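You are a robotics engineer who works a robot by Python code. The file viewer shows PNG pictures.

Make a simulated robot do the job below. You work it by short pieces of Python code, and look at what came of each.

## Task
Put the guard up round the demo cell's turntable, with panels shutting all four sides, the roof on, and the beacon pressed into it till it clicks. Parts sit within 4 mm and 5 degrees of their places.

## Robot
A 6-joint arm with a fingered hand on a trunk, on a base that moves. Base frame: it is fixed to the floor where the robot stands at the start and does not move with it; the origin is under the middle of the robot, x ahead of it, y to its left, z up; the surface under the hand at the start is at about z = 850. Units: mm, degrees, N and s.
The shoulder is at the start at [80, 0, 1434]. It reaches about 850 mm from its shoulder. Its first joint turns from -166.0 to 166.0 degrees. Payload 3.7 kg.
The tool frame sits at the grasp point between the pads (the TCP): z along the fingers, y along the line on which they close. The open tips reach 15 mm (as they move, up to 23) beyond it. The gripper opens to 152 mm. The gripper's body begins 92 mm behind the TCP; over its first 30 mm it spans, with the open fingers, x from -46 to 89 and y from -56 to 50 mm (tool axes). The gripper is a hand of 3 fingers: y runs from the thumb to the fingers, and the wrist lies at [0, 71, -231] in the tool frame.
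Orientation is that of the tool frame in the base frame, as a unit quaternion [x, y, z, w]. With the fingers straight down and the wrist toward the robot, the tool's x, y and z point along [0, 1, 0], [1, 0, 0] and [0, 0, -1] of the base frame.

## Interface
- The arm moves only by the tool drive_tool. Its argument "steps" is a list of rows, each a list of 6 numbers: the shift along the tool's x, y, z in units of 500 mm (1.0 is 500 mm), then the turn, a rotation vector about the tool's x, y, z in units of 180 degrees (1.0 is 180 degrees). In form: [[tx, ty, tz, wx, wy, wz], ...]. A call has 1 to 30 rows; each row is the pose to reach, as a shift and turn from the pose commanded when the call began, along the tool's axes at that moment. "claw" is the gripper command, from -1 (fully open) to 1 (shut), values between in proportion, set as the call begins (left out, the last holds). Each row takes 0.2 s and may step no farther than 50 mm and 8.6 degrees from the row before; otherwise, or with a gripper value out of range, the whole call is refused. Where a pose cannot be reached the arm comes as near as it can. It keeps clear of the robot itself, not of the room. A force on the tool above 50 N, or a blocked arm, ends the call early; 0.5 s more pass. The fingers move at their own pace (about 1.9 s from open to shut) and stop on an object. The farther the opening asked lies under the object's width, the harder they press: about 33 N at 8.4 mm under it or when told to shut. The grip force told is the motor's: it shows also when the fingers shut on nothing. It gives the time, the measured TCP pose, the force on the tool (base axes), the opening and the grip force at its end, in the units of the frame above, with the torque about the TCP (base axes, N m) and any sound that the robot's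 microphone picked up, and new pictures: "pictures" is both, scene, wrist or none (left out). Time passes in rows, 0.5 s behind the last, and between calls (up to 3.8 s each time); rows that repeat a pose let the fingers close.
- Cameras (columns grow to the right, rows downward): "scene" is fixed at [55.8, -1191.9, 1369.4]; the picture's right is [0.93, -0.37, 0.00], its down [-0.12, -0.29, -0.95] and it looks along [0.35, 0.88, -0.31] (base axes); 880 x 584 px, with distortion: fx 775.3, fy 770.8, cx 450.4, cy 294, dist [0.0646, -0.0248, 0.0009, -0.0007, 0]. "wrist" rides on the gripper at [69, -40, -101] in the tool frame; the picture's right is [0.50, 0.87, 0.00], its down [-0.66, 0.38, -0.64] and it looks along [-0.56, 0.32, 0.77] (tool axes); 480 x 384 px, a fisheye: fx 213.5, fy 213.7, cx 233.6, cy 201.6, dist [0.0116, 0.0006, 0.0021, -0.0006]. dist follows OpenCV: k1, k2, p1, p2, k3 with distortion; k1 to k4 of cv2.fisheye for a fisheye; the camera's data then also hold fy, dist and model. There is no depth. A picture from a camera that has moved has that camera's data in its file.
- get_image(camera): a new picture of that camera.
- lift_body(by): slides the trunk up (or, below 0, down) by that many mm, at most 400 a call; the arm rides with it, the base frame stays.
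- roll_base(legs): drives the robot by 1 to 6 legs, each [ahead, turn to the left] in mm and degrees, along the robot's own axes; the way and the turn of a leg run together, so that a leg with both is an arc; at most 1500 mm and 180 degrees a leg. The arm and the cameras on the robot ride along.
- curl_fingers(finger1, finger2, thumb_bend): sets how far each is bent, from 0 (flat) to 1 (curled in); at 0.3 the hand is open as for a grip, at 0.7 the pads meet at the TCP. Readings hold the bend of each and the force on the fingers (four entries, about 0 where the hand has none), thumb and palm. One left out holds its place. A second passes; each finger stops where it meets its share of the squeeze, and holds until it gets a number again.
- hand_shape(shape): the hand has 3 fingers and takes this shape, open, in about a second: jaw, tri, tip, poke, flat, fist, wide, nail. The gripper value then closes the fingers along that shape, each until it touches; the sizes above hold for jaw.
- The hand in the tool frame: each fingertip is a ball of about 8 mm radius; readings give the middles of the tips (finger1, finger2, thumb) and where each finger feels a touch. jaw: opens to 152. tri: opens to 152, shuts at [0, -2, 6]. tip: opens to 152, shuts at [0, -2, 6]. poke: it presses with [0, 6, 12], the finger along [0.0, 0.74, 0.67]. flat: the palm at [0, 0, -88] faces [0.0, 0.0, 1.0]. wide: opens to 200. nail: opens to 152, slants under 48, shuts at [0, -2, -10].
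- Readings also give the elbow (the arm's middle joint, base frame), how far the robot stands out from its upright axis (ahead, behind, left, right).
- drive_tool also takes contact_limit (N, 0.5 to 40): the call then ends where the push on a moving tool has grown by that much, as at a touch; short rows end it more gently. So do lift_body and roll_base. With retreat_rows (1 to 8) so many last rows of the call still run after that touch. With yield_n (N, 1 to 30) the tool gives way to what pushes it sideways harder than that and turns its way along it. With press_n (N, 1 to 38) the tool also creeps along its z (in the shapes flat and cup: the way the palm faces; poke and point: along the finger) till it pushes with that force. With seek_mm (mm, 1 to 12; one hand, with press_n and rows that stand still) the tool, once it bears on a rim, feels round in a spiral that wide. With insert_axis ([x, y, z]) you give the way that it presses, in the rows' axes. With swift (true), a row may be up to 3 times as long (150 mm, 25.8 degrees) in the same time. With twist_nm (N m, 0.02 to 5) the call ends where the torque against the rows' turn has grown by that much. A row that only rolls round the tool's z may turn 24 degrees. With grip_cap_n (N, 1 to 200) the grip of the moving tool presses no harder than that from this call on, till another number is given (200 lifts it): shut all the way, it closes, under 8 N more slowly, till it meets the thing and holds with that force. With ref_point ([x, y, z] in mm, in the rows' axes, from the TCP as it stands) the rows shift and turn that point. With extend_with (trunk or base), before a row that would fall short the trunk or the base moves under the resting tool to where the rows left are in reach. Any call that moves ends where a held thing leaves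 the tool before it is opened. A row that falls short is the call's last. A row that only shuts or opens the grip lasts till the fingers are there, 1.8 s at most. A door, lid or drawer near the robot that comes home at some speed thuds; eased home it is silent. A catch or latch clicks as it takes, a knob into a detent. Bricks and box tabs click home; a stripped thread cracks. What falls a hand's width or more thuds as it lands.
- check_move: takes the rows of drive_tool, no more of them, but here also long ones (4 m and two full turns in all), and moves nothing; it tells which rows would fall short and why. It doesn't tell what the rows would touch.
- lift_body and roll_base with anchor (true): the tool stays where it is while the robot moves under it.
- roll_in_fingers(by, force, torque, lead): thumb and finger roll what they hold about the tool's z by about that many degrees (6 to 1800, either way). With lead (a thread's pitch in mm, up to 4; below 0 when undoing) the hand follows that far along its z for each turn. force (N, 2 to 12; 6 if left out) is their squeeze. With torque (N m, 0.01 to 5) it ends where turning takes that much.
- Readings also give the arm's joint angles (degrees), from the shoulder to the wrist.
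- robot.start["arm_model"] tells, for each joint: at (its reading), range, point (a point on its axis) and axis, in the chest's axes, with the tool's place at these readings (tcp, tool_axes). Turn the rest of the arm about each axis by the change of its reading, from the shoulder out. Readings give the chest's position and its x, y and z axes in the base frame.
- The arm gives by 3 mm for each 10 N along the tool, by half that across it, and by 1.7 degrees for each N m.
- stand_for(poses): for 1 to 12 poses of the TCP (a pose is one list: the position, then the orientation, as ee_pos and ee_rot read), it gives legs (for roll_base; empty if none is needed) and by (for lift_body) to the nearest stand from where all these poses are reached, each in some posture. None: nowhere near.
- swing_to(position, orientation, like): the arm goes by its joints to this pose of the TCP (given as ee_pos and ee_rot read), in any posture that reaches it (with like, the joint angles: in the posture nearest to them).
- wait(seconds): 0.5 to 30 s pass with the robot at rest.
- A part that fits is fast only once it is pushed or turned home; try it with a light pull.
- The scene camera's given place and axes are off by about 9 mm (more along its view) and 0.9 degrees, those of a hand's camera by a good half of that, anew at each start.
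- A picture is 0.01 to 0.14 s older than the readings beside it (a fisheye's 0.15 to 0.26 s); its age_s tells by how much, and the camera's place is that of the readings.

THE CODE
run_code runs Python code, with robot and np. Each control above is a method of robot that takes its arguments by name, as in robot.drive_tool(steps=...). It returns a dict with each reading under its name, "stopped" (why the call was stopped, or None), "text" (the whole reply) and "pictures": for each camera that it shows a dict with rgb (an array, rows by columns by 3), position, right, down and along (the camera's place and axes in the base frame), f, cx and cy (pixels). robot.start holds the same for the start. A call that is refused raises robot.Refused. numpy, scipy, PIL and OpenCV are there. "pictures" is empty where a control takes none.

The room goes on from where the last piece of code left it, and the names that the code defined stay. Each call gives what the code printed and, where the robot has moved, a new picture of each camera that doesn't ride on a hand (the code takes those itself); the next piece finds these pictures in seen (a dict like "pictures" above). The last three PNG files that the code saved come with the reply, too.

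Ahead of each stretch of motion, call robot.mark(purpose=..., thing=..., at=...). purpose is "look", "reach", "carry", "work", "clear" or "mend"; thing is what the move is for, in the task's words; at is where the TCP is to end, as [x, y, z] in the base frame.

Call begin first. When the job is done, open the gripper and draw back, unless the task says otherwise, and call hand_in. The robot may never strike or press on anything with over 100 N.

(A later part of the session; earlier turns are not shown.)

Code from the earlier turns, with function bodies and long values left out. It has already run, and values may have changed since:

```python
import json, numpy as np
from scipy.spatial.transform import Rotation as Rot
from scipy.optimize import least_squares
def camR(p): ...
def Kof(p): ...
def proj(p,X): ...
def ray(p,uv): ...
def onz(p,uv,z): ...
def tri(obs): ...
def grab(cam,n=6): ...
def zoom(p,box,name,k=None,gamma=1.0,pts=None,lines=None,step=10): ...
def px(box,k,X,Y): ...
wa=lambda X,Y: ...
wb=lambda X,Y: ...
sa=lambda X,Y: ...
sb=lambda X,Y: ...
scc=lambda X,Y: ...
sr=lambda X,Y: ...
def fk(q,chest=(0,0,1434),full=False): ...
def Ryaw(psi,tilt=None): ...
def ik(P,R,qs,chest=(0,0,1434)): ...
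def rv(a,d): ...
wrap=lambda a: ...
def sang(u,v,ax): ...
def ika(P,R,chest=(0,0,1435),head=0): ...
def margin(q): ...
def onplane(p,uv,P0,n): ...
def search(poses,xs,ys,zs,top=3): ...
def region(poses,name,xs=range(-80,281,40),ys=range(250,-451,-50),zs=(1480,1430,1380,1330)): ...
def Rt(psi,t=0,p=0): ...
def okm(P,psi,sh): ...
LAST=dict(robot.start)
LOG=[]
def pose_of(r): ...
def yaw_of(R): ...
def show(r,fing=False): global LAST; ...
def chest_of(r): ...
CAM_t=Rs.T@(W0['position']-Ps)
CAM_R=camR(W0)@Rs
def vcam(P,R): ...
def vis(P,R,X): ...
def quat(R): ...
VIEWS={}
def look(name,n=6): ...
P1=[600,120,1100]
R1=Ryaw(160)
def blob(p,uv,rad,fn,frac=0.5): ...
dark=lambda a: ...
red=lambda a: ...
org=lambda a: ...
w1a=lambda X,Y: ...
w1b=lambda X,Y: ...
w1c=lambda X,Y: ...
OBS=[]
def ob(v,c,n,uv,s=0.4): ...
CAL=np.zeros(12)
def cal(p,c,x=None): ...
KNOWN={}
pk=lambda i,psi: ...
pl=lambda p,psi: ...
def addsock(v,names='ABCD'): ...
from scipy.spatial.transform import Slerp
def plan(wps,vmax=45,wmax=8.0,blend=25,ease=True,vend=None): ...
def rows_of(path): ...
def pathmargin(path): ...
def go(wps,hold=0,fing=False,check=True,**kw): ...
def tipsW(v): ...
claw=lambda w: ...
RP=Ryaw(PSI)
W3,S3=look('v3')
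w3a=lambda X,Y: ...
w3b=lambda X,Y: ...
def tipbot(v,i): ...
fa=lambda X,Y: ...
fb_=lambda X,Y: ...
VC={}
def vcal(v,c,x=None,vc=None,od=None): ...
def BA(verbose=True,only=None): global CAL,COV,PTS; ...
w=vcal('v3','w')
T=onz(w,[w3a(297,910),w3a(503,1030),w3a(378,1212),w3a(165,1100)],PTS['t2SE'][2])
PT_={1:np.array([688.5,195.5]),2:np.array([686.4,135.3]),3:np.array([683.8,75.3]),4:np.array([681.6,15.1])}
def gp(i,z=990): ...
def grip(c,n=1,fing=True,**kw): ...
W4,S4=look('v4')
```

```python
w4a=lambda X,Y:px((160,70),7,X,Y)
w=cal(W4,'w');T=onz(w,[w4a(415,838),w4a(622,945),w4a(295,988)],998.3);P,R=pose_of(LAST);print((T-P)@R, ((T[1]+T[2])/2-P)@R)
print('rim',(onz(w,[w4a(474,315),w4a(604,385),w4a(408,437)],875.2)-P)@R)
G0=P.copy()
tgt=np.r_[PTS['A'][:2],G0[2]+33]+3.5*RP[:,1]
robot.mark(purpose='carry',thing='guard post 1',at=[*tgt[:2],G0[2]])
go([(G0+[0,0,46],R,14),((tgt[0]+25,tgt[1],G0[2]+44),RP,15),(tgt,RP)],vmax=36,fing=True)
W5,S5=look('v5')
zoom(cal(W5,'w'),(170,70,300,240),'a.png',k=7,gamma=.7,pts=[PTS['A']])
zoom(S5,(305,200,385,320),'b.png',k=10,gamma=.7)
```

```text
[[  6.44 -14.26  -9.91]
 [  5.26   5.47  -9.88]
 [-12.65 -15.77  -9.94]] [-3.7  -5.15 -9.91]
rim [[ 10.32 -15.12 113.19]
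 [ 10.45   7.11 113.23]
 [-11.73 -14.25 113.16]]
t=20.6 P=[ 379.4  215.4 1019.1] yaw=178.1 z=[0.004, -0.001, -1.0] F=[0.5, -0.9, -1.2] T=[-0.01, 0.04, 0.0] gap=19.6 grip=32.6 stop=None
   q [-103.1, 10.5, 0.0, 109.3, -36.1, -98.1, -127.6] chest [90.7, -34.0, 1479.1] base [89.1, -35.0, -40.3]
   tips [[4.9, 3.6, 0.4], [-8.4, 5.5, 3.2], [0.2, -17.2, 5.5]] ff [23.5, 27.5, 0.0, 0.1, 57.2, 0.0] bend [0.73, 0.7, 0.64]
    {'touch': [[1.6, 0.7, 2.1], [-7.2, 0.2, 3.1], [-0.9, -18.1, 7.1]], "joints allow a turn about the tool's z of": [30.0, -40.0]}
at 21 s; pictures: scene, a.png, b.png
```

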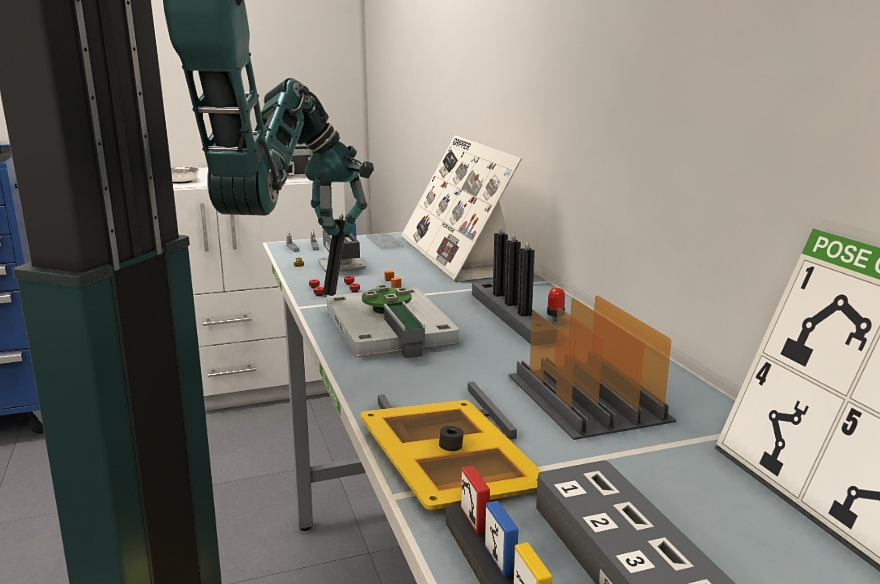

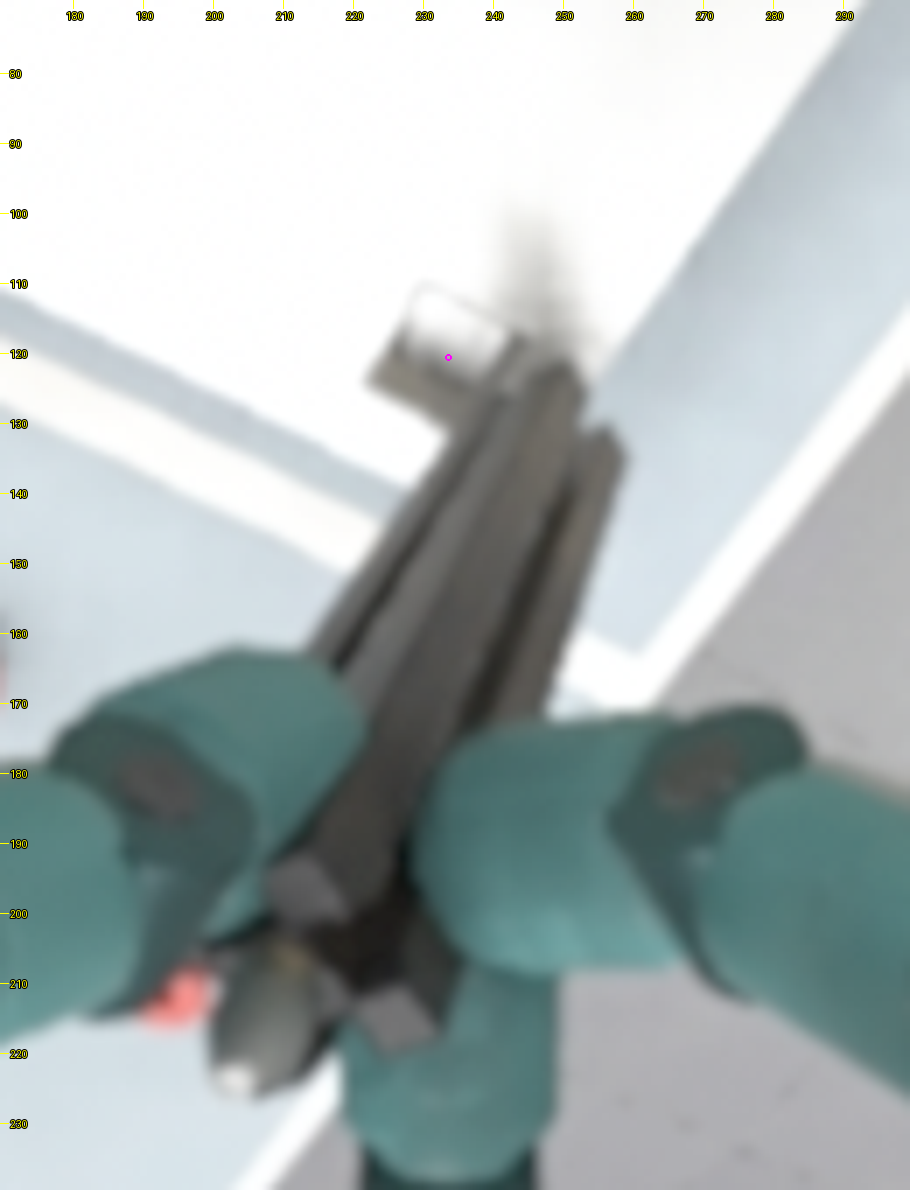

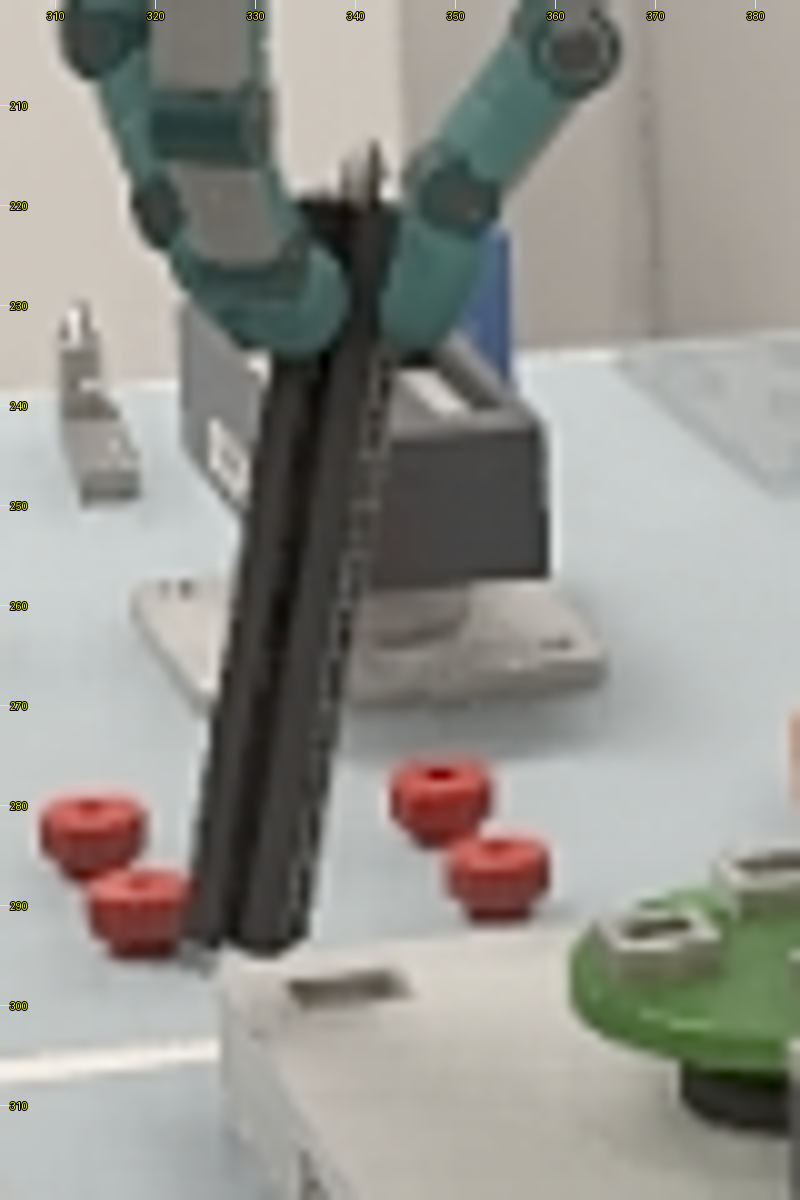

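```python
w5a=lambda X,Y:px((170,70),7,X,Y);s5=lambda X,Y:px((305,200),10,X,Y)
def linedist(p,uv,A,B):
    d=ray(p,uv);n=np.cross(A-p['position'],B-p['position']);n/=np.linalg.norm(n);return (d@n)*p['f']
# post frame: origin top centre, z up, x/y along its faces
CN=dict(SE=(10,-10),SW=(-10,-10),NW=(-10,10),NE=(10,10))
def postpts(x,pts): return x[:3]+Rot.from_rotvec(np.radians(x[3:6])).apply(np.array(pts,float))
def fitpost(x0,P_,E_,L0=145,Lsd=5):
    def f(x):
        r=[[(x[6]-L0)/Lsd]]
        for p,uv,X,s in P_:
            X=np.array(X,float)
            if X[2]<-100:X[2]=X[2]+145-x[6]
            r.append((proj(p,postpts(x,[X]))[0]-uv)/s)
        for p,uv,c,s in E_:
            A,B=postpts(x,[(*CN[c],0),(*CN[c],-100)]);r.append(linedist(p,uv,A,B)/s)
        return np.concatenate(r)
    s=least_squares(f,np.r_[x0,L0],loss='soft_l1');print('res',s.fun.round(1));print('x',s.x,'sd',np.sqrt(np.diag(np.linalg.inv(s.jac.T@s.jac))));return s.x
def postlines(x):
    L=x[6];sq=[CN[k] for k in('SE','SW','NW','NE','SE')]
    return [postpts(x,[(*c,0),(*c,-L)]) for c in sq[:4]]+[postpts(x,[(*c,z) for c in sq]) for z in(0,-L)]+[postpts(x,[(0,0,0),(0,0,12)])]
w=cal(W5,'w');s=cal(S5,'s')
P_=[(w,w5a(235,1080),(0,0,12),1),(w,w5a(310,888),(6.7,-6.7,0),.6),(w,w5a(397,1020),(-6.7,-6.7,0),.6),(s,s5(368,145),(0,0,12),.7),(s,s5(247,945),(0,0,-145),1.5)]
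E_=[(w,[w5a(310,645),w5a(445,432)],'NE',.5),(w,[w5a(550,715),w5a(628,462)],'SW',.5),(s,[s5(273,360),s5(190,930)],'SW',.5),(s,[s5(392,350),s5(308,930)],'NE',.5)]
xp=fitpost([385,215,1030,0,10,20],P_,E_)
zoom(w,(170,70,300,240),'a.png',k=7,gamma=.6,lines=postlines(xp))
zoom(s,(305,200,385,320),'b.png',k=10,gamma=.6,lines=postlines(xp))
print(postpts(xp,[(0,0,-xp[6])]))
```

```text
res [ 0.2  1.3 -0.3 -0.7  1.2  0.2 -0.9 -0.3 -0.5  0.1 -0.1  0.5 -0.9 -0.1  0.2 -0.9 -0.8  1.7  1.4]
x [ 391.95  223.43 1030.02   -5.25   10.44  -29.74  146.16] sd [0.48 1.09 1.3  0.91 0.41 2.13 2.83]
[[363.31 217.46 886.82]]
at 21 s; pictures: a.png, b.png
```

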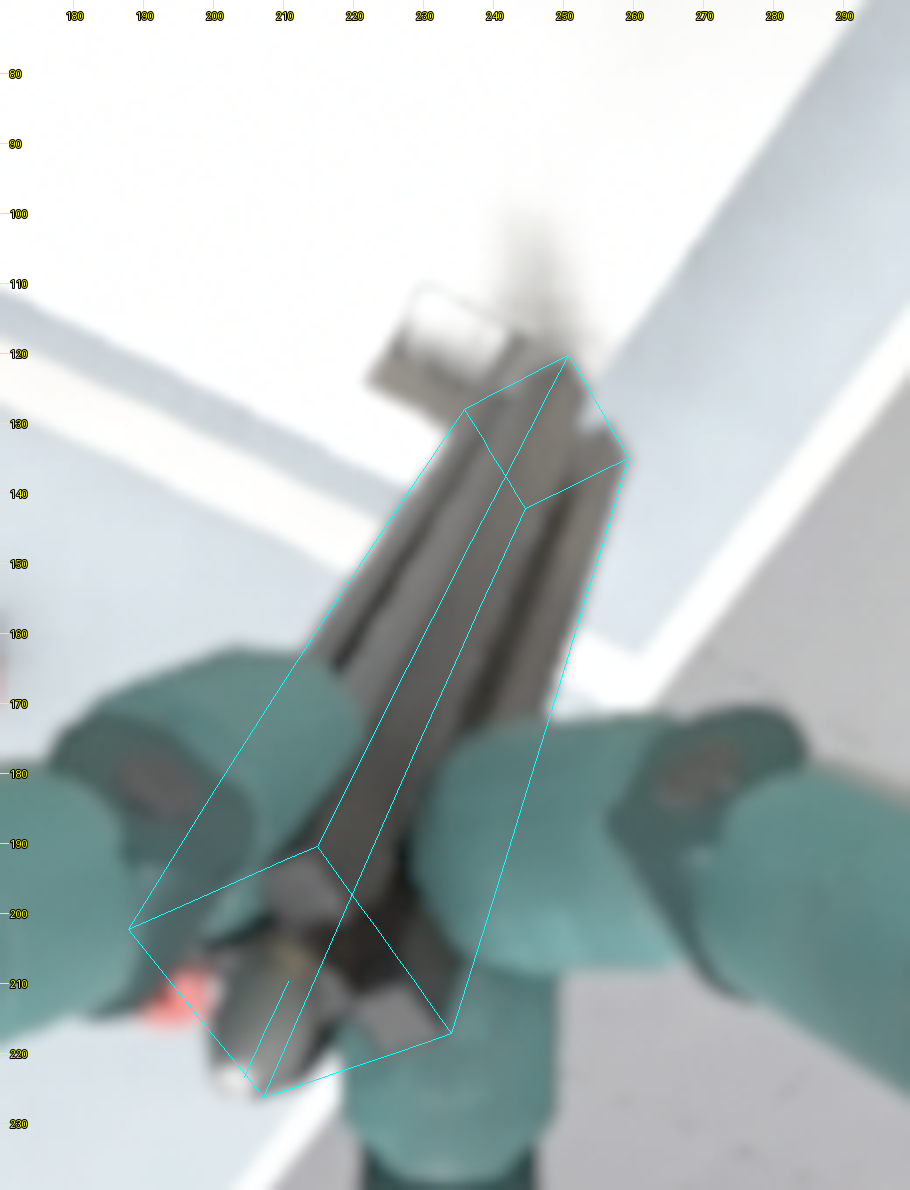

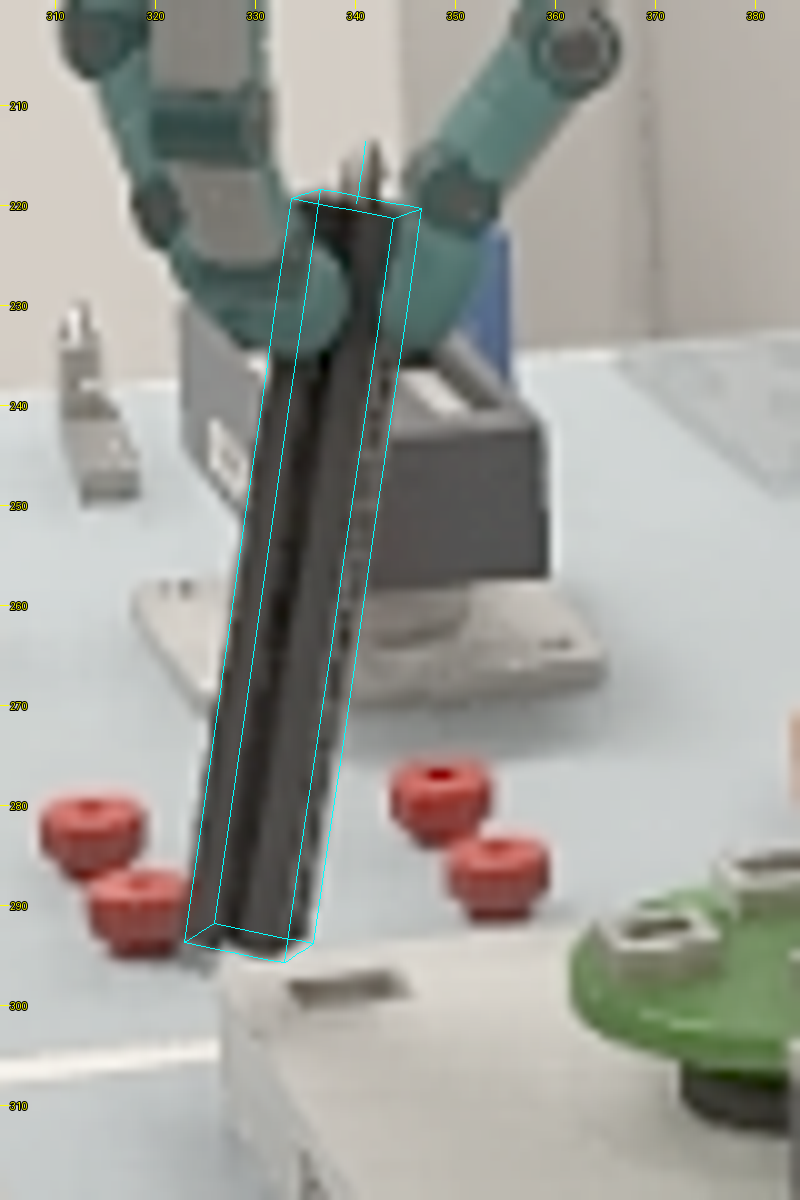

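```python
def handfor(x,bottom,yaw=-2.2):
    P,R=pose_of(LAST);Rp=Rot.from_rotvec(np.radians(x[3:6])).as_matrix();b=postpts(x,[(0,0,-x[6])])[0]
    Q=rv(np.array([0,0,1.]),yaw)@Rp.T;return np.array(bottom)+Q@(P-b),Q@R
Pn,Rn=handfor(xp,[*PTS['A'][:2],884]);print(Pn,yaw_of(Rn),Rn[:,2])
Pprev,Rprev=pose_of(LAST)
robot.mark(purpose='carry',thing='guard post 1',at=(Pn-[0,0,31]).tolist())
go([(Pn,Rn)],vmax=20,wmax=6,fing=True)
def moved(x,Pa,Ra):
    P,R=pose_of(LAST);Q=R@Ra.T;return np.r_[P+Q@(x[:3]-Pa),np.degrees(Rot.from_matrix(Q@Rot.from_rotvec(np.radians(x[3:6])).as_matrix()).as_rotvec()),x[6]]
xp2=moved(xp,Pprev,Rprev)
W6,S6=look('v6');w=cal(W6,'w');s=cal(S6,'s')
def socklines(n,h=11.3,yaw=-2.2): return [PTS[n]+np.array([(h,h,0),(h,-h,0),(-h,-h,0),(-h,h,0),(h,h,0)])@rv(np.array([0,0,1.]),yaw).T]
zoom(w,(190,90,290,240),'a.png',k=8,gamma=.6)
zoom(w,(190,90,290,240),'c.png',k=8,gamma=.6,lines=postlines(xp2)+socklines('A'))
zoom(s,(305,200,385,320),'b.png',k=10,gamma=.6,lines=postlines(xp2)+socklines('A'))
```

```text
[ 376.6   205.57 1016.67] 205.4151150785556 [ 0.16  0.13 -0.98]
t=22.6 P=[ 376.9  205.5 1019.1] yaw=205.0 z=[0.158, 0.131, -0.979] F=[0.3, -0.8, -1.3] T=[0.03, 0.0, 0.01] gap=20.0 grip=33.3 stop=None
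   q [-102.0, -3.1, 0.0, 121.5, -27.0, -73.8, -145.8] chest [90.8, -33.9, 1479.1] base [89.1, -35.0, -40.3]
   tips [[4.9, 3.6, 0.4], [-8.4, 4.7, 2.0], [0.2, -17.2, 5.5]] ff [23.8, 27.4, 0.0, 0.0, 58.1, 0.0] bend [0.73, 0.7, 0.64]
    {'touch': [[0.3, 0.3, 2.0], [-7.9, 1.6, 2.8], [-2.2, -18.3, 6.8]], "joints allow a turn about the tool's z of": [70.0, -20.0]}
at 23 s; pictures: scene, a.png, c.png, b.png
```

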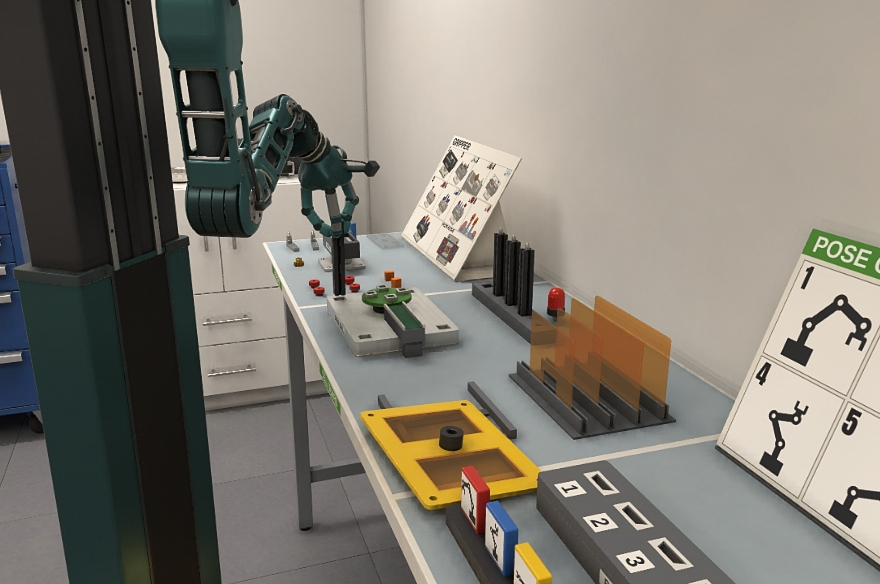

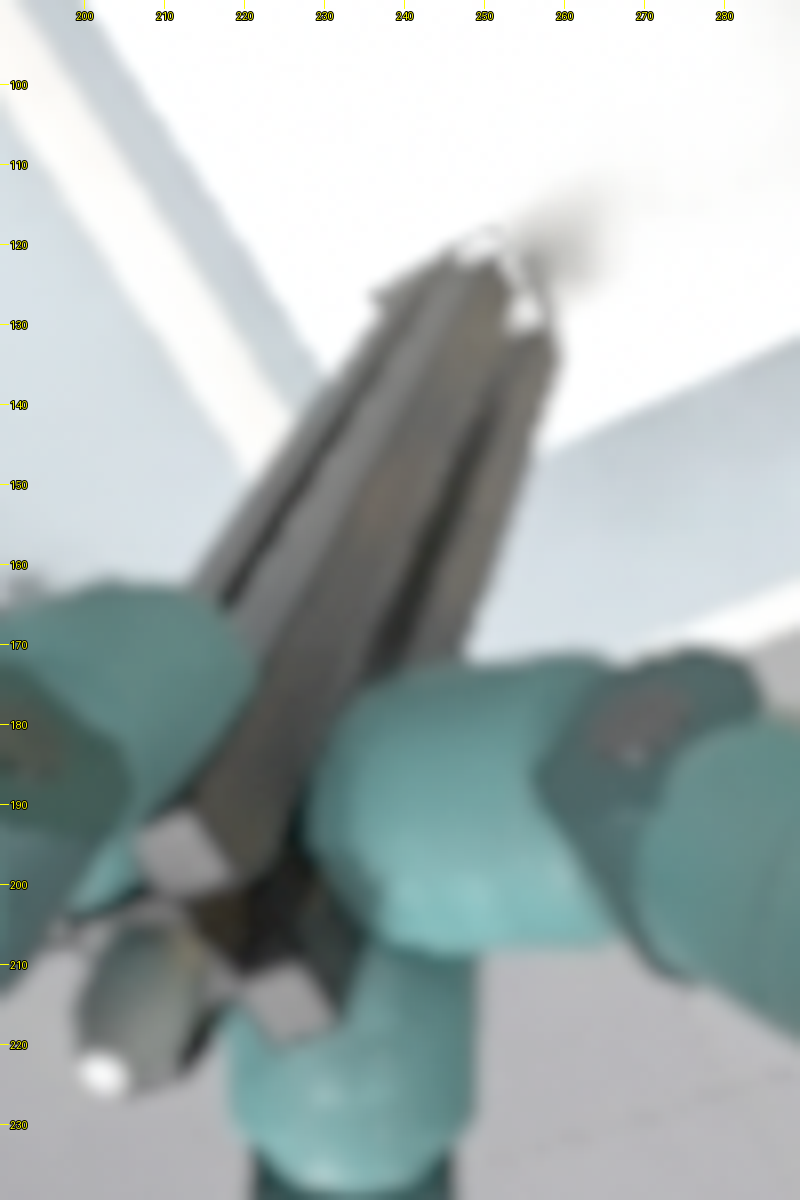

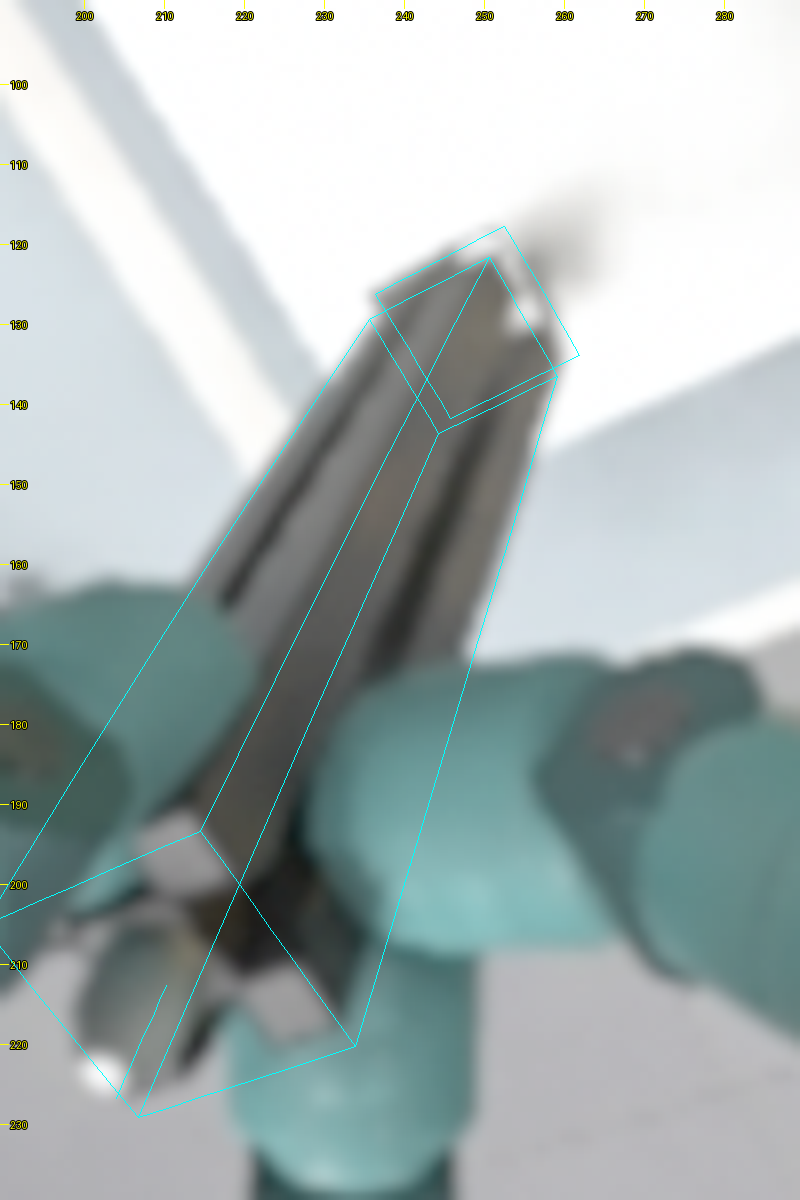

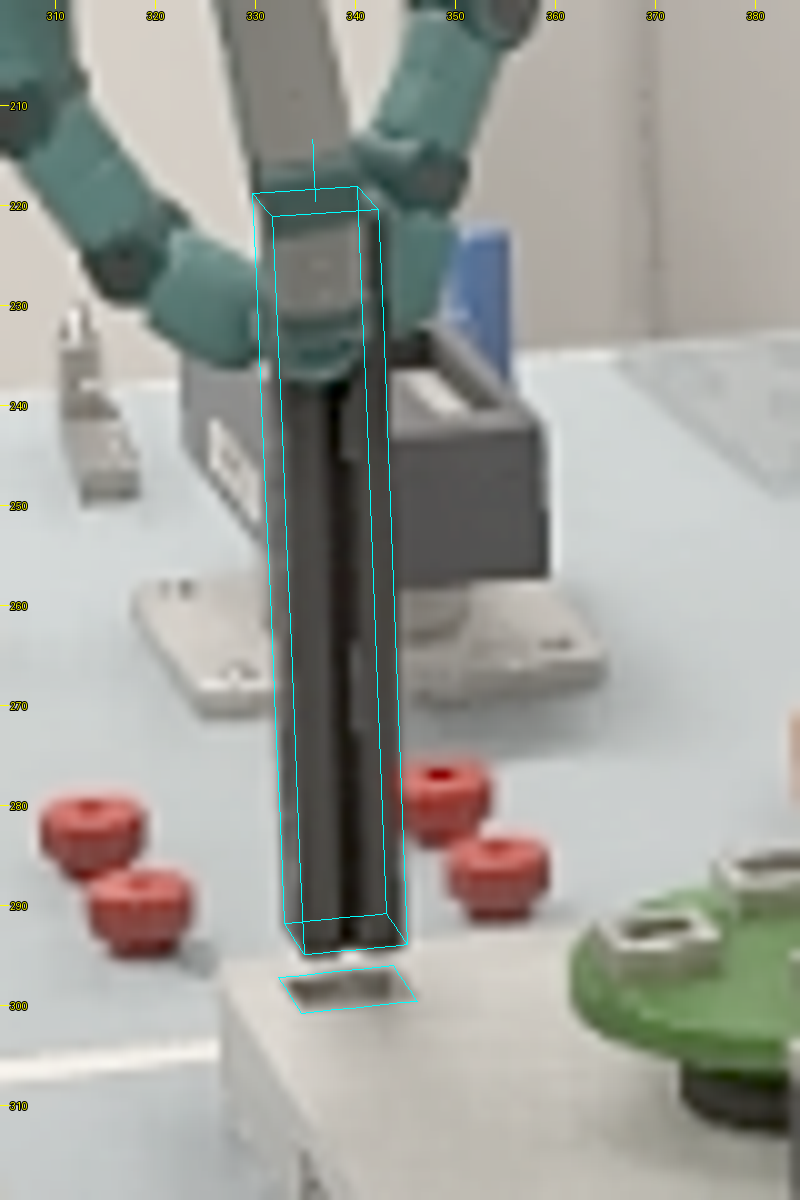

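```python
def tcp_from(w):
    R=camR(w).T@CAM_R;return w['position']-R@CAM_t,R
for v,V in VIEWS.items():
    P,R=tcp_from(V['w']);print(v,V['P'],P-V['P'],np.degrees(Rot.from_matrix(R@V['R'].T).as_rotvec()))
for i in range(3):
    g=robot.get_image(camera='wrist');print(g['pictures']['wrist']['position'],g['pictures']['wrist']['age_s'])
print(LAST['text'])
```

```text
v0 [ 539.4  262.  1076.3] [0. 0. 0.] [ 0. -0. -0.]
v1 [ 600.   119.6 1100. ] [ 2.41 -0.53  0.85] [-0.14  0.22 -0.01]
v2 [ 602.8  116.3 1100.2] [-0.29  0.62  0.41] [-0.25  0.07  0.02]
v3 [ 686.8  195.2 1042.9] [ 1.47  0.9  -1.88] [-0.05  0.13 -0.  ]
v4 [683.6 196.9 988.4] [1.62 0.7  0.7 ] [-0.11  0.22 -0.01]
v5 [ 379.4  215.4 1019.1] [ 1.98  1.34 -0.04] [-0.04  0.03 -0.06]
v6 [ 376.9  205.5 1019.1] [ 1.93  1.88 -1.41] [-0.2  -0.13 -0.02]
[ 427.2  147.7 1120.8] 0.17
[ 427.2  147.7 1120.8] 0.17
[ 427.2  147.7 1120.8] 0.17
clock: 22.6
ee_pos: [376.9, 205.5, 1019.1]
ee_rot: [0.84, -0.532, 0.032, -0.098]
ft_force: [0.3, -0.8, -1.3]
ft_torque: [0.03, 0.0, 0.01]
finger_gap: 20.0
finger_force: 33.3
shape: jaw
bend: [0.73, 0.7, 0.64]
finger forces: [23.8, 27.4, 0.0, 0.0, 58.1, 0.0]
fingertips: [[4.9, 3.6, 0.4], [-8.4, 4.7, 2.0], [0.2, -17.2, 5.5]]
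touch: [[0.3, 0.3, 2.0], [-7.9, 1.6, 2.8], [-2.2, -18.3, 6.8]]
joint angles: [-102.0, -3.1, 0.0, 121.5, -27.0, -73.8, -145.8]
elbow: [159.4, -72.0, 1135.5]
joints allow a turn about the tool's z of: [70.0, -20.0]
trunk travel left (down, up): [-839.0, 1.0]
robot x, y, heading: [89.1, -35.0, -40.3]
stands out: [268.0, 268.0, 422.0, 304.0]
chest position: [90.8, -33.9, 1479.1]
chest axes: [[0.7622, -0.6474, 0.0], [0.6474, 0.7622, -0.0002], [0.0001, 0.0001, 1.0]]
at 23 s; pictures: none, as the robot has not moved
```

```python
CAM_t=np.array([69.,-40,-101])
Ms=[camR(V['w'])@V['R'] for V in VIEWS.values()];CAM_R=Rot.from_matrix(np.array(Ms)).mean().as_matrix();print(CAM_R.round(4).tolist())
print('camt',np.mean([V['R'].T@(V['w']['position']-V['P']) for V in VIEWS.values()],0))
def comp(A,B): return A[0]+A[1]@B[0],A[1]@B[1]
def rel(A,B): return A[1].T@(B[0]-A[0]),A[1].T@B[1]
ms=[pose_of(l) for l in LOG]   # lift, swing, roll, v3, down, grip, v5, v6
st=[rel(ms[2],(np.array([688.5,196,1042]),RP)),rel(ms[3],(gp(1),RP)),(np.zeros(3),np.eye(3)),rel(ms[5],(tgt,RP)),rel(ms[6],(Pn,Rn))]
pic={0:'v2',1:'v3',3:'v4',4:'v5',5:'v6'}
def chain(x):
    C=[(ms[2][0]+x[:3],Rot.from_rotvec(np.radians(x[3:])).as_matrix()@ms[2][1])]
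    for d in st:C.append(comp(C[-1],d))
    return C
def dif(A,B): return np.r_[A[0]-B[0],np.degrees(Rot.from_matrix(A[1]@B[1].T).as_rotvec())]
def fch(x):
    C=chain(x);r=[dif(ms[2+i],C[i]) for i in range(6)]+[dif(tcp_from(VIEWS[v]['w']),C[i]) for i,v in pic.items()]
    return (np.array(r)/[.7,.7,.7,.12,.12,.12]).ravel()
sol=least_squares(fch,np.zeros(6));print(sol.x);print(sol.fun.reshape(-1,6)*[.7,.7,.7,.12,.12,.12])
CH=chain(sol.x)
for c in CH:print(c[0],yaw_of(c[1]))
```

```text
[[0.5001, 0.866, -0.0008], [-0.6628, 0.3822, -0.644], [-0.5573, 0.3226, 0.7651]]
camt [  68.94  -40.18 -100.6 ]
[-1.13 -0.18 -0.49 -0.1   0.01  0.03]
[[ 1.13  0.18  0.49  0.1  -0.01 -0.03]
 [-0.52 -0.56  1.55  0.02  0.07 -0.26]
 [-0.88  0.69  0.45  0.1   0.15 -0.  ]
 [-0.98  0.69 -0.05 -0.06  0.15 -0.  ]
 [-0.09 -0.91 -1.55 -0.15 -0.09  0.25]
 [ 0.26 -1.    0.9   0.09  0.01 -0.11]
 [-0.43  0.61  0.78 -0.05 -0.05 -0.  ]
 [-0.2  -0.23 -0.46  0.1   0.13 -0.26]
 [-0.51  0.81  0.53 -0.04  0.3  -0.01]
 [ 0.75 -0.15 -1.73 -0.06 -0.13  0.2 ]
 [ 1.48 -0.13 -0.9   0.03 -0.13 -0.1 ]]
[ 601.67  116.12 1099.71] 159.66544617915346
[ 687.32  195.76 1041.35] 177.82871070128408
[684.58 196.21 988.45] 178.05964733245818
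[684.58 196.21 988.45] 178.05964733245818
[ 379.49  216.31 1020.65] 177.80440278991492
[ 376.64  206.5  1018.2 ] 205.13018985149606
at 23 s; pictures: none, as the robot has not moved
```

```python
CMD=list(CH[-1]);VAR=np.array([.3**2]*3+[.05**2]*3)
def kupd(meas):
    global VAR
    e=dif(meas,CMD);K=VAR/(VAR+np.array([.8**2]*3+[.15**2]*3));d=K*e;VAR=VAR*(1-K)
    CMD[0]=CMD[0]+d[:3];CMD[1]=Rot.from_rotvec(np.radians(d[3:])).as_matrix()@CMD[1]
def kreset(r):
    global VAR
    CMD[0],CMD[1]=pose_of(r);VAR=np.array([.8**2]*3+[.15**2]*3)
def setcam(w,P,R):
    p=dict(w);p['position']=np.array(P)+R@CAM_t;M=CAM_R@R.T;p['right'],p['down'],p['along']=M;return p
def avgp(L): return np.mean([l[0] for l in L],0),Rot.from_matrix(np.array([l[1] for l in L])).mean().as_matrix()
for v,V in VIEWS.items():
    V['wraw']=V['w'];L=[(V['P'],V['R']),tcp_from(V['w'])]
    k={v:i for i,v in pic.items()}.get(v)
    if k is not None:L+=[CH[k]]*3
    if v=='v1':L+=[(np.array(P1,float),R1)]*3
    V['P'],V['R']=avgp(L);V['w']=setcam(V['w'],V['P'],V['R'])
def look(name,n=6,free=True):
    w=grab('wrist',n); s=grab('scene',n)
    if free: kupd(tcp_from(w));P,R=avgp([tuple(CMD)]*3+[tcp_from(w),pose_of(LAST)])
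    else: P,R=avgp([tcp_from(w),pose_of(LAST)])
    VIEWS[name]=dict(w=setcam(w,P,R),wraw=w,s=s,P=P,R=R,r=LOG[-1]); return cal(VIEWS[name]['w'],'w'),cal(s,'s')
import inspect
_plan=plan
def plan(wps,**k):
    global LAST
    keep=LAST;LAST=dict(LAST);LAST['ee_pos']=CMD[0];LAST['ee_rot']=quat(CMD[1])
    try: return _plan(wps,**k)
    finally: LAST=keep
def rows_of(path): return [np.r_[CMD[1].T@(P-CMD[0])/500,Rot.from_matrix(CMD[1].T@R).as_rotvec()/np.pi].tolist() for P,R in path]
def drive(path,fing=False,**kw):
    global VAR
    r=robot.drive_tool(steps=rows_of(path),**kw)
    if r['stopped'] or any(k in kw for k in('press_n','yield_n')): kreset(r)
    else:
        CMD[0],CMD[1]=np.array(path[-1][0],float),path[-1][1];VAR=VAR+np.array([.12**2]*3+[.03**2]*3)
        if np.linalg.norm(r['ft_force'])<3.5:kupd(pose_of(r))
    show(r,fing);print('   cmd',CMD[0],round(yaw_of(CMD[1]),1));return r
def go(wps,hold=0,fing=False,check=True,**kw):
    pk_={k:kw.pop(k) for k in('vmax','wmax','blend','ease') if k in kw}
    path=plan(wps,**pk_);path+= [path[-1]]*hold
    m=pathmargin(path)
    if check and any(v=='far' or v<0 for v in m): print('margins',m);print(robot.check_move(steps=rows_of(path))['text']);raise Exception('unreachable')
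    return drive(path,fing,**kw)
def grip(c,n=1,fing=True,**kw): return drive([tuple(CMD)]*n,fing,claw=c,**kw)
ob('v4','w','t2SE',w4a(937,138),.4);ob('v4','w','t2NE',w4a(757,385),.4);ob('v4','w','t2NW',w4a(992,540),.4);ob('v4','w','h1SW',w4a(604,385),.6)
ob('v5','w','A',(w5a(425,283)+w5a(450,432))/2*0+ (w5a(362,382)+w5a(528,335))/2,.5)
for n,c in dict(o1=(277,235),o2=(258,252)).items(): ob('v4','w',n,blob(W4,c,10,org),.6)
addsock('v5','B')
VC.clear();BA(only=lambda n:n in 'ABCD' or n[:2] in('t2','t3'))
w=vcal('v6','w');s=vcal('v6','s');w6=lambda X,Y:px((190,90),8,X,Y)
print('socket corners NE,SE',onz(w,[w6(368,297),w6(492,222)],PTS['A'][2])-PTS['A'])
P_=[(w,w6(101,1074),(0,0,12),1),(w,w6(180,855),(6.7,-6.7,0),.6),(w,w6(287,1003),(-6.7,-6.7,0),.6),(s,s5(350,950),(0,-10,-145),.7)]
E_=[(w,[w6(188,580),w6(330,375)],'NE',.5),(w,[w6(467,655),w6(553,385)],'SW',.5),(s,[s5(278,720),s5(286,900)],'NW',.5),(s,[s5(399,680),s5(405,900)],'SE',.5)]
xp3=fitpost(xp2[:6],P_,E_);print('bottom-A',postpts(xp3,[(0,0,-xp3[6])])-PTS['A'])
zoom(w,(190,90,290,240),'c.png',k=8,gamma=.6,lines=postlines(xp3)+socklines('A'))
```

```text
v5 B [127.67  70.6 ] [0.73 1.55]
cal [ 0.18 -1.92 -2.37  0.15  0.24  0.24 -2.19  6.1   1.25  0.18  0.02  0.31] 
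sd  [0.69 0.76 0.79 0.12 0.13 0.12 3.94 3.62 3.87 0.14 0.15 0.12]
v0 [ 0.09 -0.03  0.32 -0.04 -0.01 -0.02]
v1 [-0.16  0.18 -0.4  -0.05 -0.07  0.05]
v2 [-0.07 -0.14  0.09 -0.01  0.02  0.08]
v3 [-0.5   0.5   0.25  0.03  0.06 -0.12]
v4 [ 0.88 -0.39 -0.52  0.07  0.03  0.08]
v5 [ 0.2  -0.13  0.18 -0.03 -0.07 -0.07]
A [381.61 217.33 874.95] +- [0.6  0.59 0.89]
B [522.41 211.9  874.94] +- [0.43 0.46 0.88]
C [514.23   0.95 874.95] +- [0.64 0.68 0.88]
D [373.46   6.36 874.96] +- [0.8  0.77 0.89]
t2NE [696.18 144.28 998.8 ] +- [0.57 0.64 1.21]
t2NW [676.31 145.3  999.05] +- [0.58 0.6  1.07]
t2SE [695.39 124.93 998.61] +- [0.57 0.59 0.97]
t2SW [675.71 125.89 998.6 ] +- [0.59 0.61 1.15]
t3NE [693.4  84.9 998.4] +- [0.61 0.67 1.15]
t3NW [673.74  85.05 998.44] +- [0.61 0.64 1.07]
t3SE [693.06  64.77 998.42] +- [0.62 0.69 0.93]
t3SW [672.82  65.23 998.11] +- [0.62 0.68 1.06]
big res [('v0', 'w', 'pin1', [1.7, 0.6])]
socket corners NE,SE [[ 11.29  11.55   0.  ]
 [ 11.69 -11.03   0.  ]]
res [ 0.4  0.6 -0.4  0.1  0.4 -0.3 -0.1  0.5 -0.1  0.4  0.1 -0.1 -0.2 -0.  -0.8  0.4 -0.1]
x [ 384.14  215.04 1033.76    0.81    1.16   -2.45  147.08] sd [0.95 1.37 1.94 0.71 0.48 1.62 2.32]
bottom-A [[-0.39 -0.14 11.78]]
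at 23 s; pictures: c.png
```

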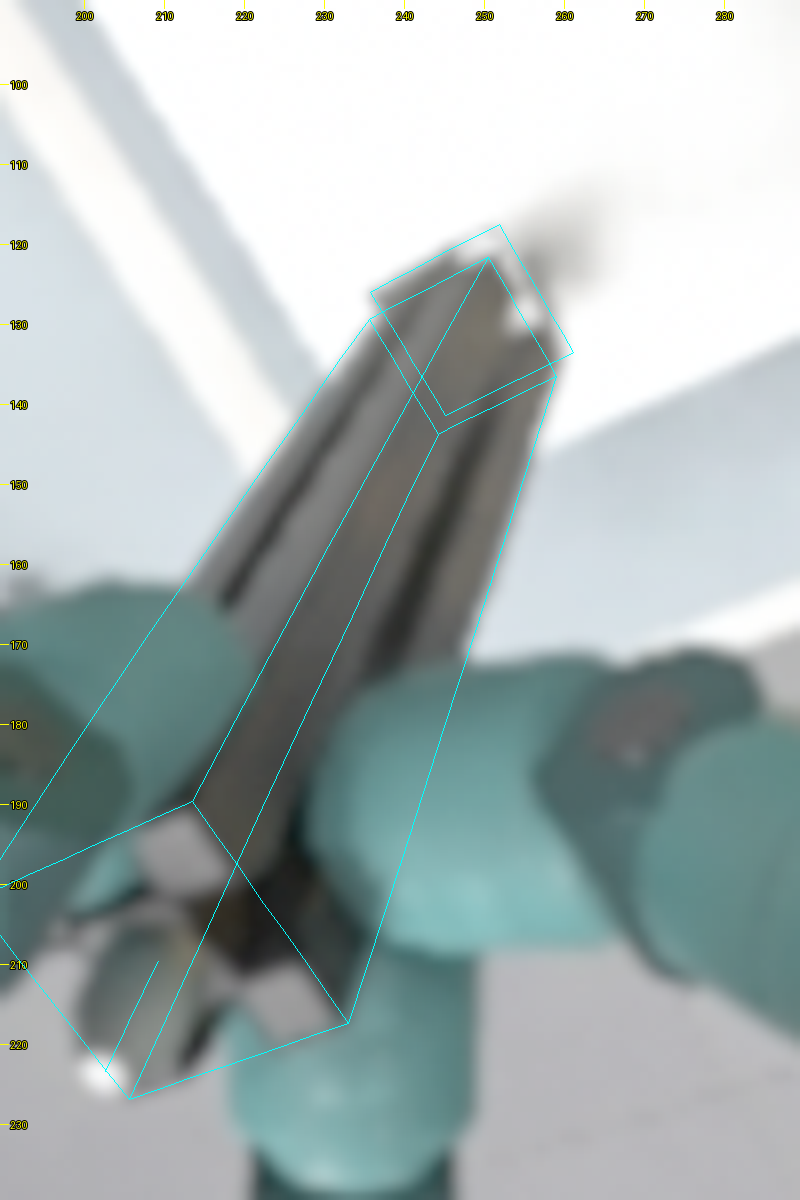

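```python
def handfor(x,bottom,yaw=-2.2,v=None):
    P,R=(VIEWS[v]['P'],VIEWS[v]['R']);Rp=Rot.from_rotvec(np.radians(x[3:6])).as_matrix();b=postpts(x,[(0,0,-x[6])])[0]
    Q=rv(np.array([0,0,1.]),yaw)@Rp.T
    return np.array(bottom)+Q@(P-b)+(CMD[0]-P),Q@CMD[1]
Pa,Ra=handfor(xp3,[*PTS['A'][:2],880],v='v6');print(Pa)
robot.mark(purpose='carry',thing='guard post 1',at=(Pa-[0,0,28]).tolist())
r=go([(Pa,Ra,2),(Pa-[0,0,31],Ra)],vmax=5,ease=False,contact_limit=8,fing=True)
w,s=look('v7',free=False)
zoom(w,(190,90,290,240),'a.png',k=8,gamma=.6,lines=socklines('A'))
zoom(s,(305,200,385,320),'b.png',k=10,gamma=.6,lines=socklines('A'))
```

```text
[ 374.46  208.53 1011.51]
t=25.0 P=[375.2 208.7 983.9] yaw=205.6 z=[0.177, 0.121, -0.977] F=[0.3, 0.4, 1.1] T=[0.05, 0.02, -0.02] gap=20.0 grip=33.1 stop=stopped in row 8: the force on the tool changed by as much as was asked; the commanded pose now lies on the row's line, as far along as the tool got
   q [-103.3, -4.6, 0.0, 115.1, -29.9, -67.1, -141.6] chest [90.8, -33.6, 1479.0] base [89.1, -35.0, -40.3]
   tips [[4.9, 3.6, 0.4], [-9.3, 5.5, 2.8], [0.2, -17.2, 5.5]] ff [23.6, 27.7, 0.0, 0.0, 59.0, 0.0] bend [0.73, 0.7, 0.64]
    {'touch': [[0.2, 1.6, 2.1], [-6.9, 0.6, 3.8], [-1.9, -18.0, 7.7]], "joints allow a turn about the tool's z of": [70.0, -20.0], 'stopped in row 8': "the force on the tool changed by as much as was asked; the commanded pose now lies on the row's line, as far along as the tool got"}
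   cmd [375.2 208.7 983.9] 205.6
at 25 s; pictures: scene, a.png, b.png
```

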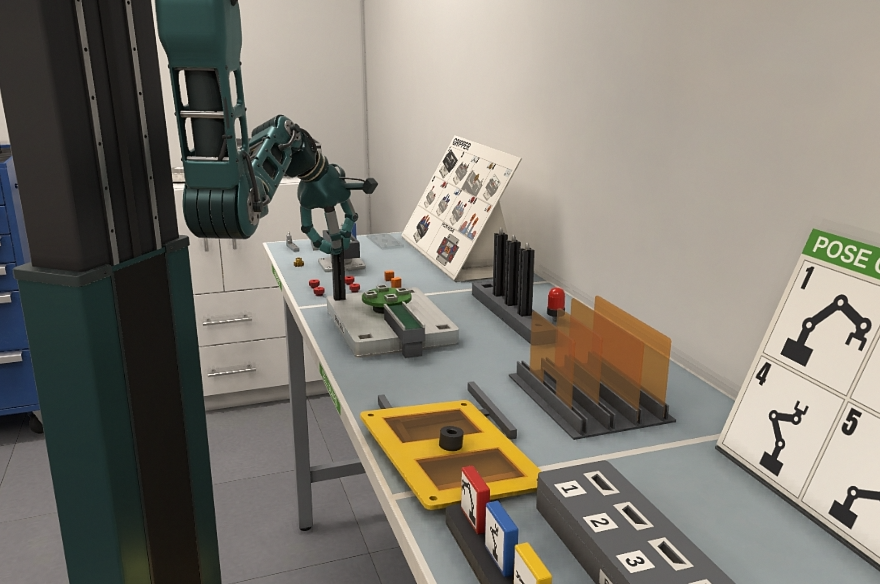

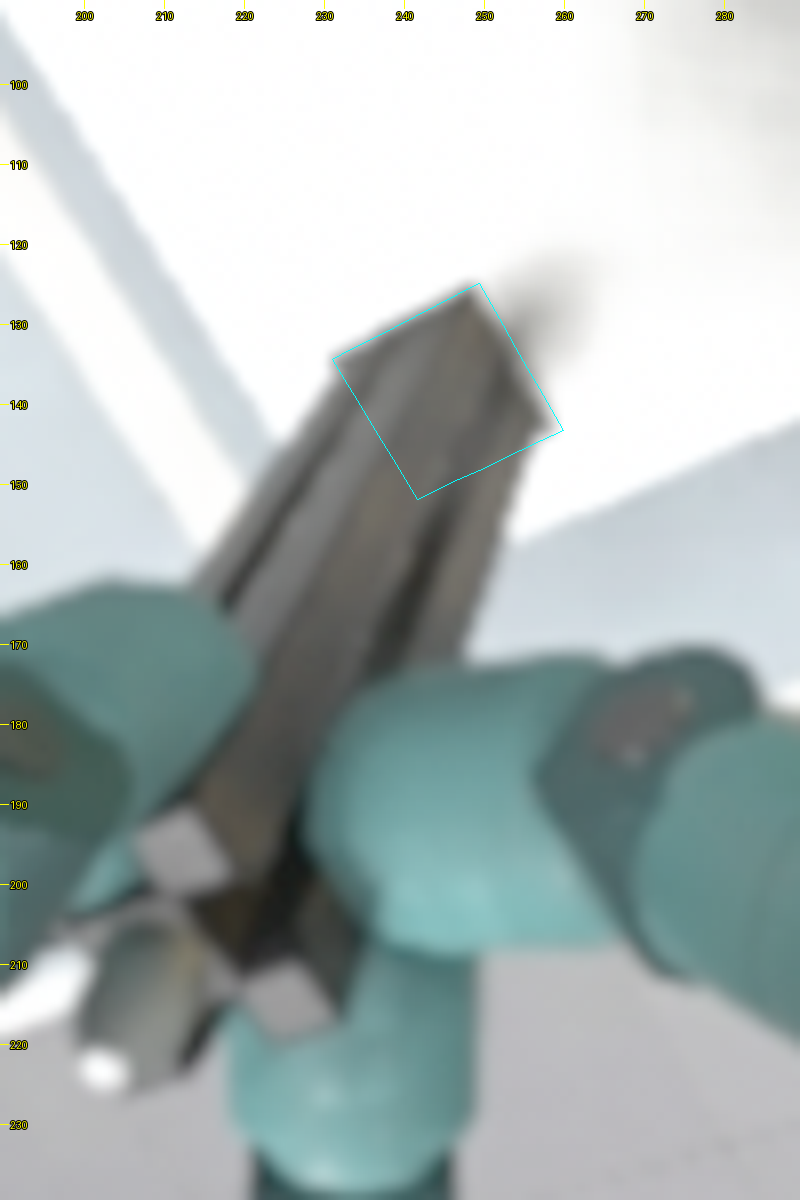

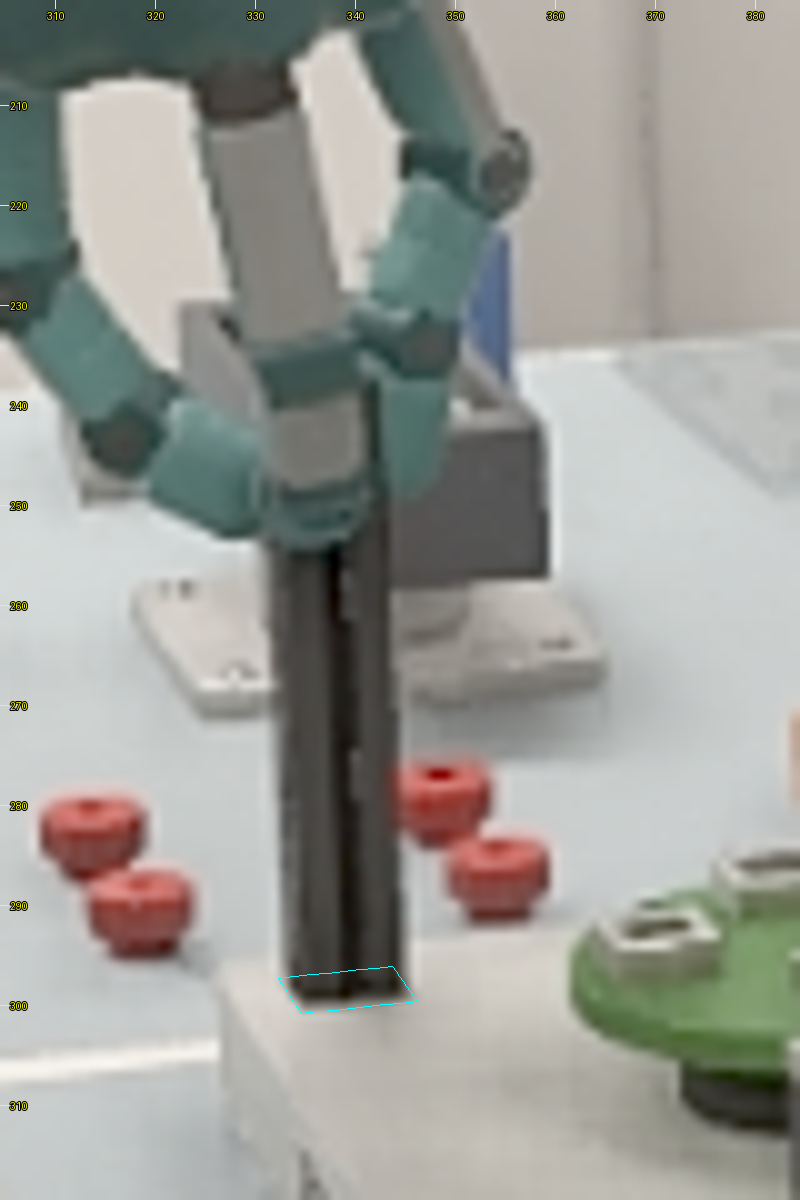

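```python
def drive(path,fing=False,**kw):
    global VAR
    full=[tuple(CMD)]+list(path)
    r=robot.drive_tool(steps=rows_of(path),**kw)
    if any(k in kw for k in('press_n','yield_n')): kreset(r)
    elif r['stopped']:
        if "lies on the row's line" in r['stopped']:
            Pm=np.array(r['ee_pos']);best=None
            for (A,Ra_),(B,Rb_) in zip(full[:-1],full[1:]):
                d=B-A;t=np.clip((Pm-A)@d/max(d@d,1e-9),0,1);e=np.linalg.norm(A+t*d-Pm)
                if best is None or e<best[0]:best=(e,A+t*d,Slerp([0,1],Rot.from_matrix(np.array([Ra_,Rb_])))(t).as_matrix())
            CMD[0],CMD[1]=best[1],best[2];VAR=VAR+np.array([.2**2,.2**2,.8**2]+[.03**2]*3)
        else: kreset(r)
    else:
        CMD[0],CMD[1]=np.array(path[-1][0],float),path[-1][1];VAR=VAR+np.array([.12**2]*3+[.03**2]*3)
        if np.linalg.norm(r['ft_force'])<3.5:kupd(pose_of(r))
    show(r,fing);print('   cmd',CMD[0],round(yaw_of(CMD[1]),1));return r
CMD[0]=np.r_[Pa[:2],983.7];CMD[1]=Ra;VAR=np.array([.4**2,.4**2,.7**2]+[.06**2]*3)
print('conveyor',tri([(vcal('v1','w'),w1c(815,68)),(vcal('v0','s'),sb(873,440))]))
PT_={2:np.array([685.9,135.1]),3:np.array([683.3,75.0]),4:np.array([681.0,14.9])}
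def gp(i,z=989): return np.r_[PT_[i],z]+1.5*RP[:,1]
up=CMD[0]+[0,0,62]
robot.mark(purpose='clear',thing='guard post 1',at=up.tolist())
grip(claw(54),1,fing=False)
robot.mark(purpose='reach',thing='guard post 4',at=gp(4).tolist())
go([(up,CMD[1],12),(gp(4,1052),RP,14),(gp(4),RP)],vmax=36)
grip(1.0,2,grip_cap_n=9)
w,s=look('v8')
zoom(w,(160,70,320,260),'a.png',k=6,gamma=.6)
```

```text
conveyor (array([459.13, -52.73, 905.52]), [array([-0., -0.]), array([-0., -0.])])
t=26.6 P=[375.  208.2 983.8] yaw=205.6 z=[0.177, 0.121, -0.977] F=[-0.3, 0.1, -0.2] T=[0.0, 0.0, -0.02] gap=54.3 grip=0.0 stop=None
   q [-103.3, -4.6, 0.0, 115.1, -29.9, -67.1, -141.6] chest [90.7, -33.9, 1479.1] base [89.1, -35.0, -40.3]
    {'mean force': [-0.21, 0.08, 0.21], "joints allow a turn about the tool's z of": [70.0, -20.0]}
   cmd [374.58 208.46 983.74] 205.6
t=30.1 P=[679.1  15.4 988.8] yaw=177.7 z=[-0.004, 0.001, -1.0] F=[0.1, 0.6, -0.4] T=[-0.01, 0.02, -0.03] gap=54.3 grip=0.0 stop=None
   q [-53.1, 30.8, 0.0, 70.5, -10.6, -62.9, -163.4] chest [91.0, -33.9, 1479.1] base [89.1, -35.0, -40.3]
    {"joints allow a turn about the tool's z of": [80.0, 0.0]}
   cmd [679.42  15.04 988.94] 177.8
t=32.7 P=[679.3  15.5 988.8] yaw=177.7 z=[-0.004, 0.001, -1.0] F=[-0.9, -0.8, 0.7] T=[0.02, 0.03, 0.01] gap=18.9 grip=8.7 stop=None
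   q [-53.1, 30.8, 0.0, 70.5, -10.6, -62.8, -163.4] chest [91.1, -33.8, 1479.1] base [89.1, -35.0, -40.3]
   tips [[15.8, 9.2, 4.8], [-15.7, 8.8, 6.1], [-0.5, -13.3, 5.1]] ff [7.2, 7.5, 0.1, 0.0, 5.2, 0.0] bend [0.65, 0.65, 0.66]
    {'mean force': [0.07, 0.19, 0.07], 'touch': [[10.3, 8.9, 5.2], [-9.2, 9.2, 5.6], [-0.7, -6.1, 5.2]], "joints allow a turn about the tool's z of": [80.0, 0.0]}
   cmd [679.4   15.12 988.9 ] 177.8
at 33 s; pictures: scene, a.png
```

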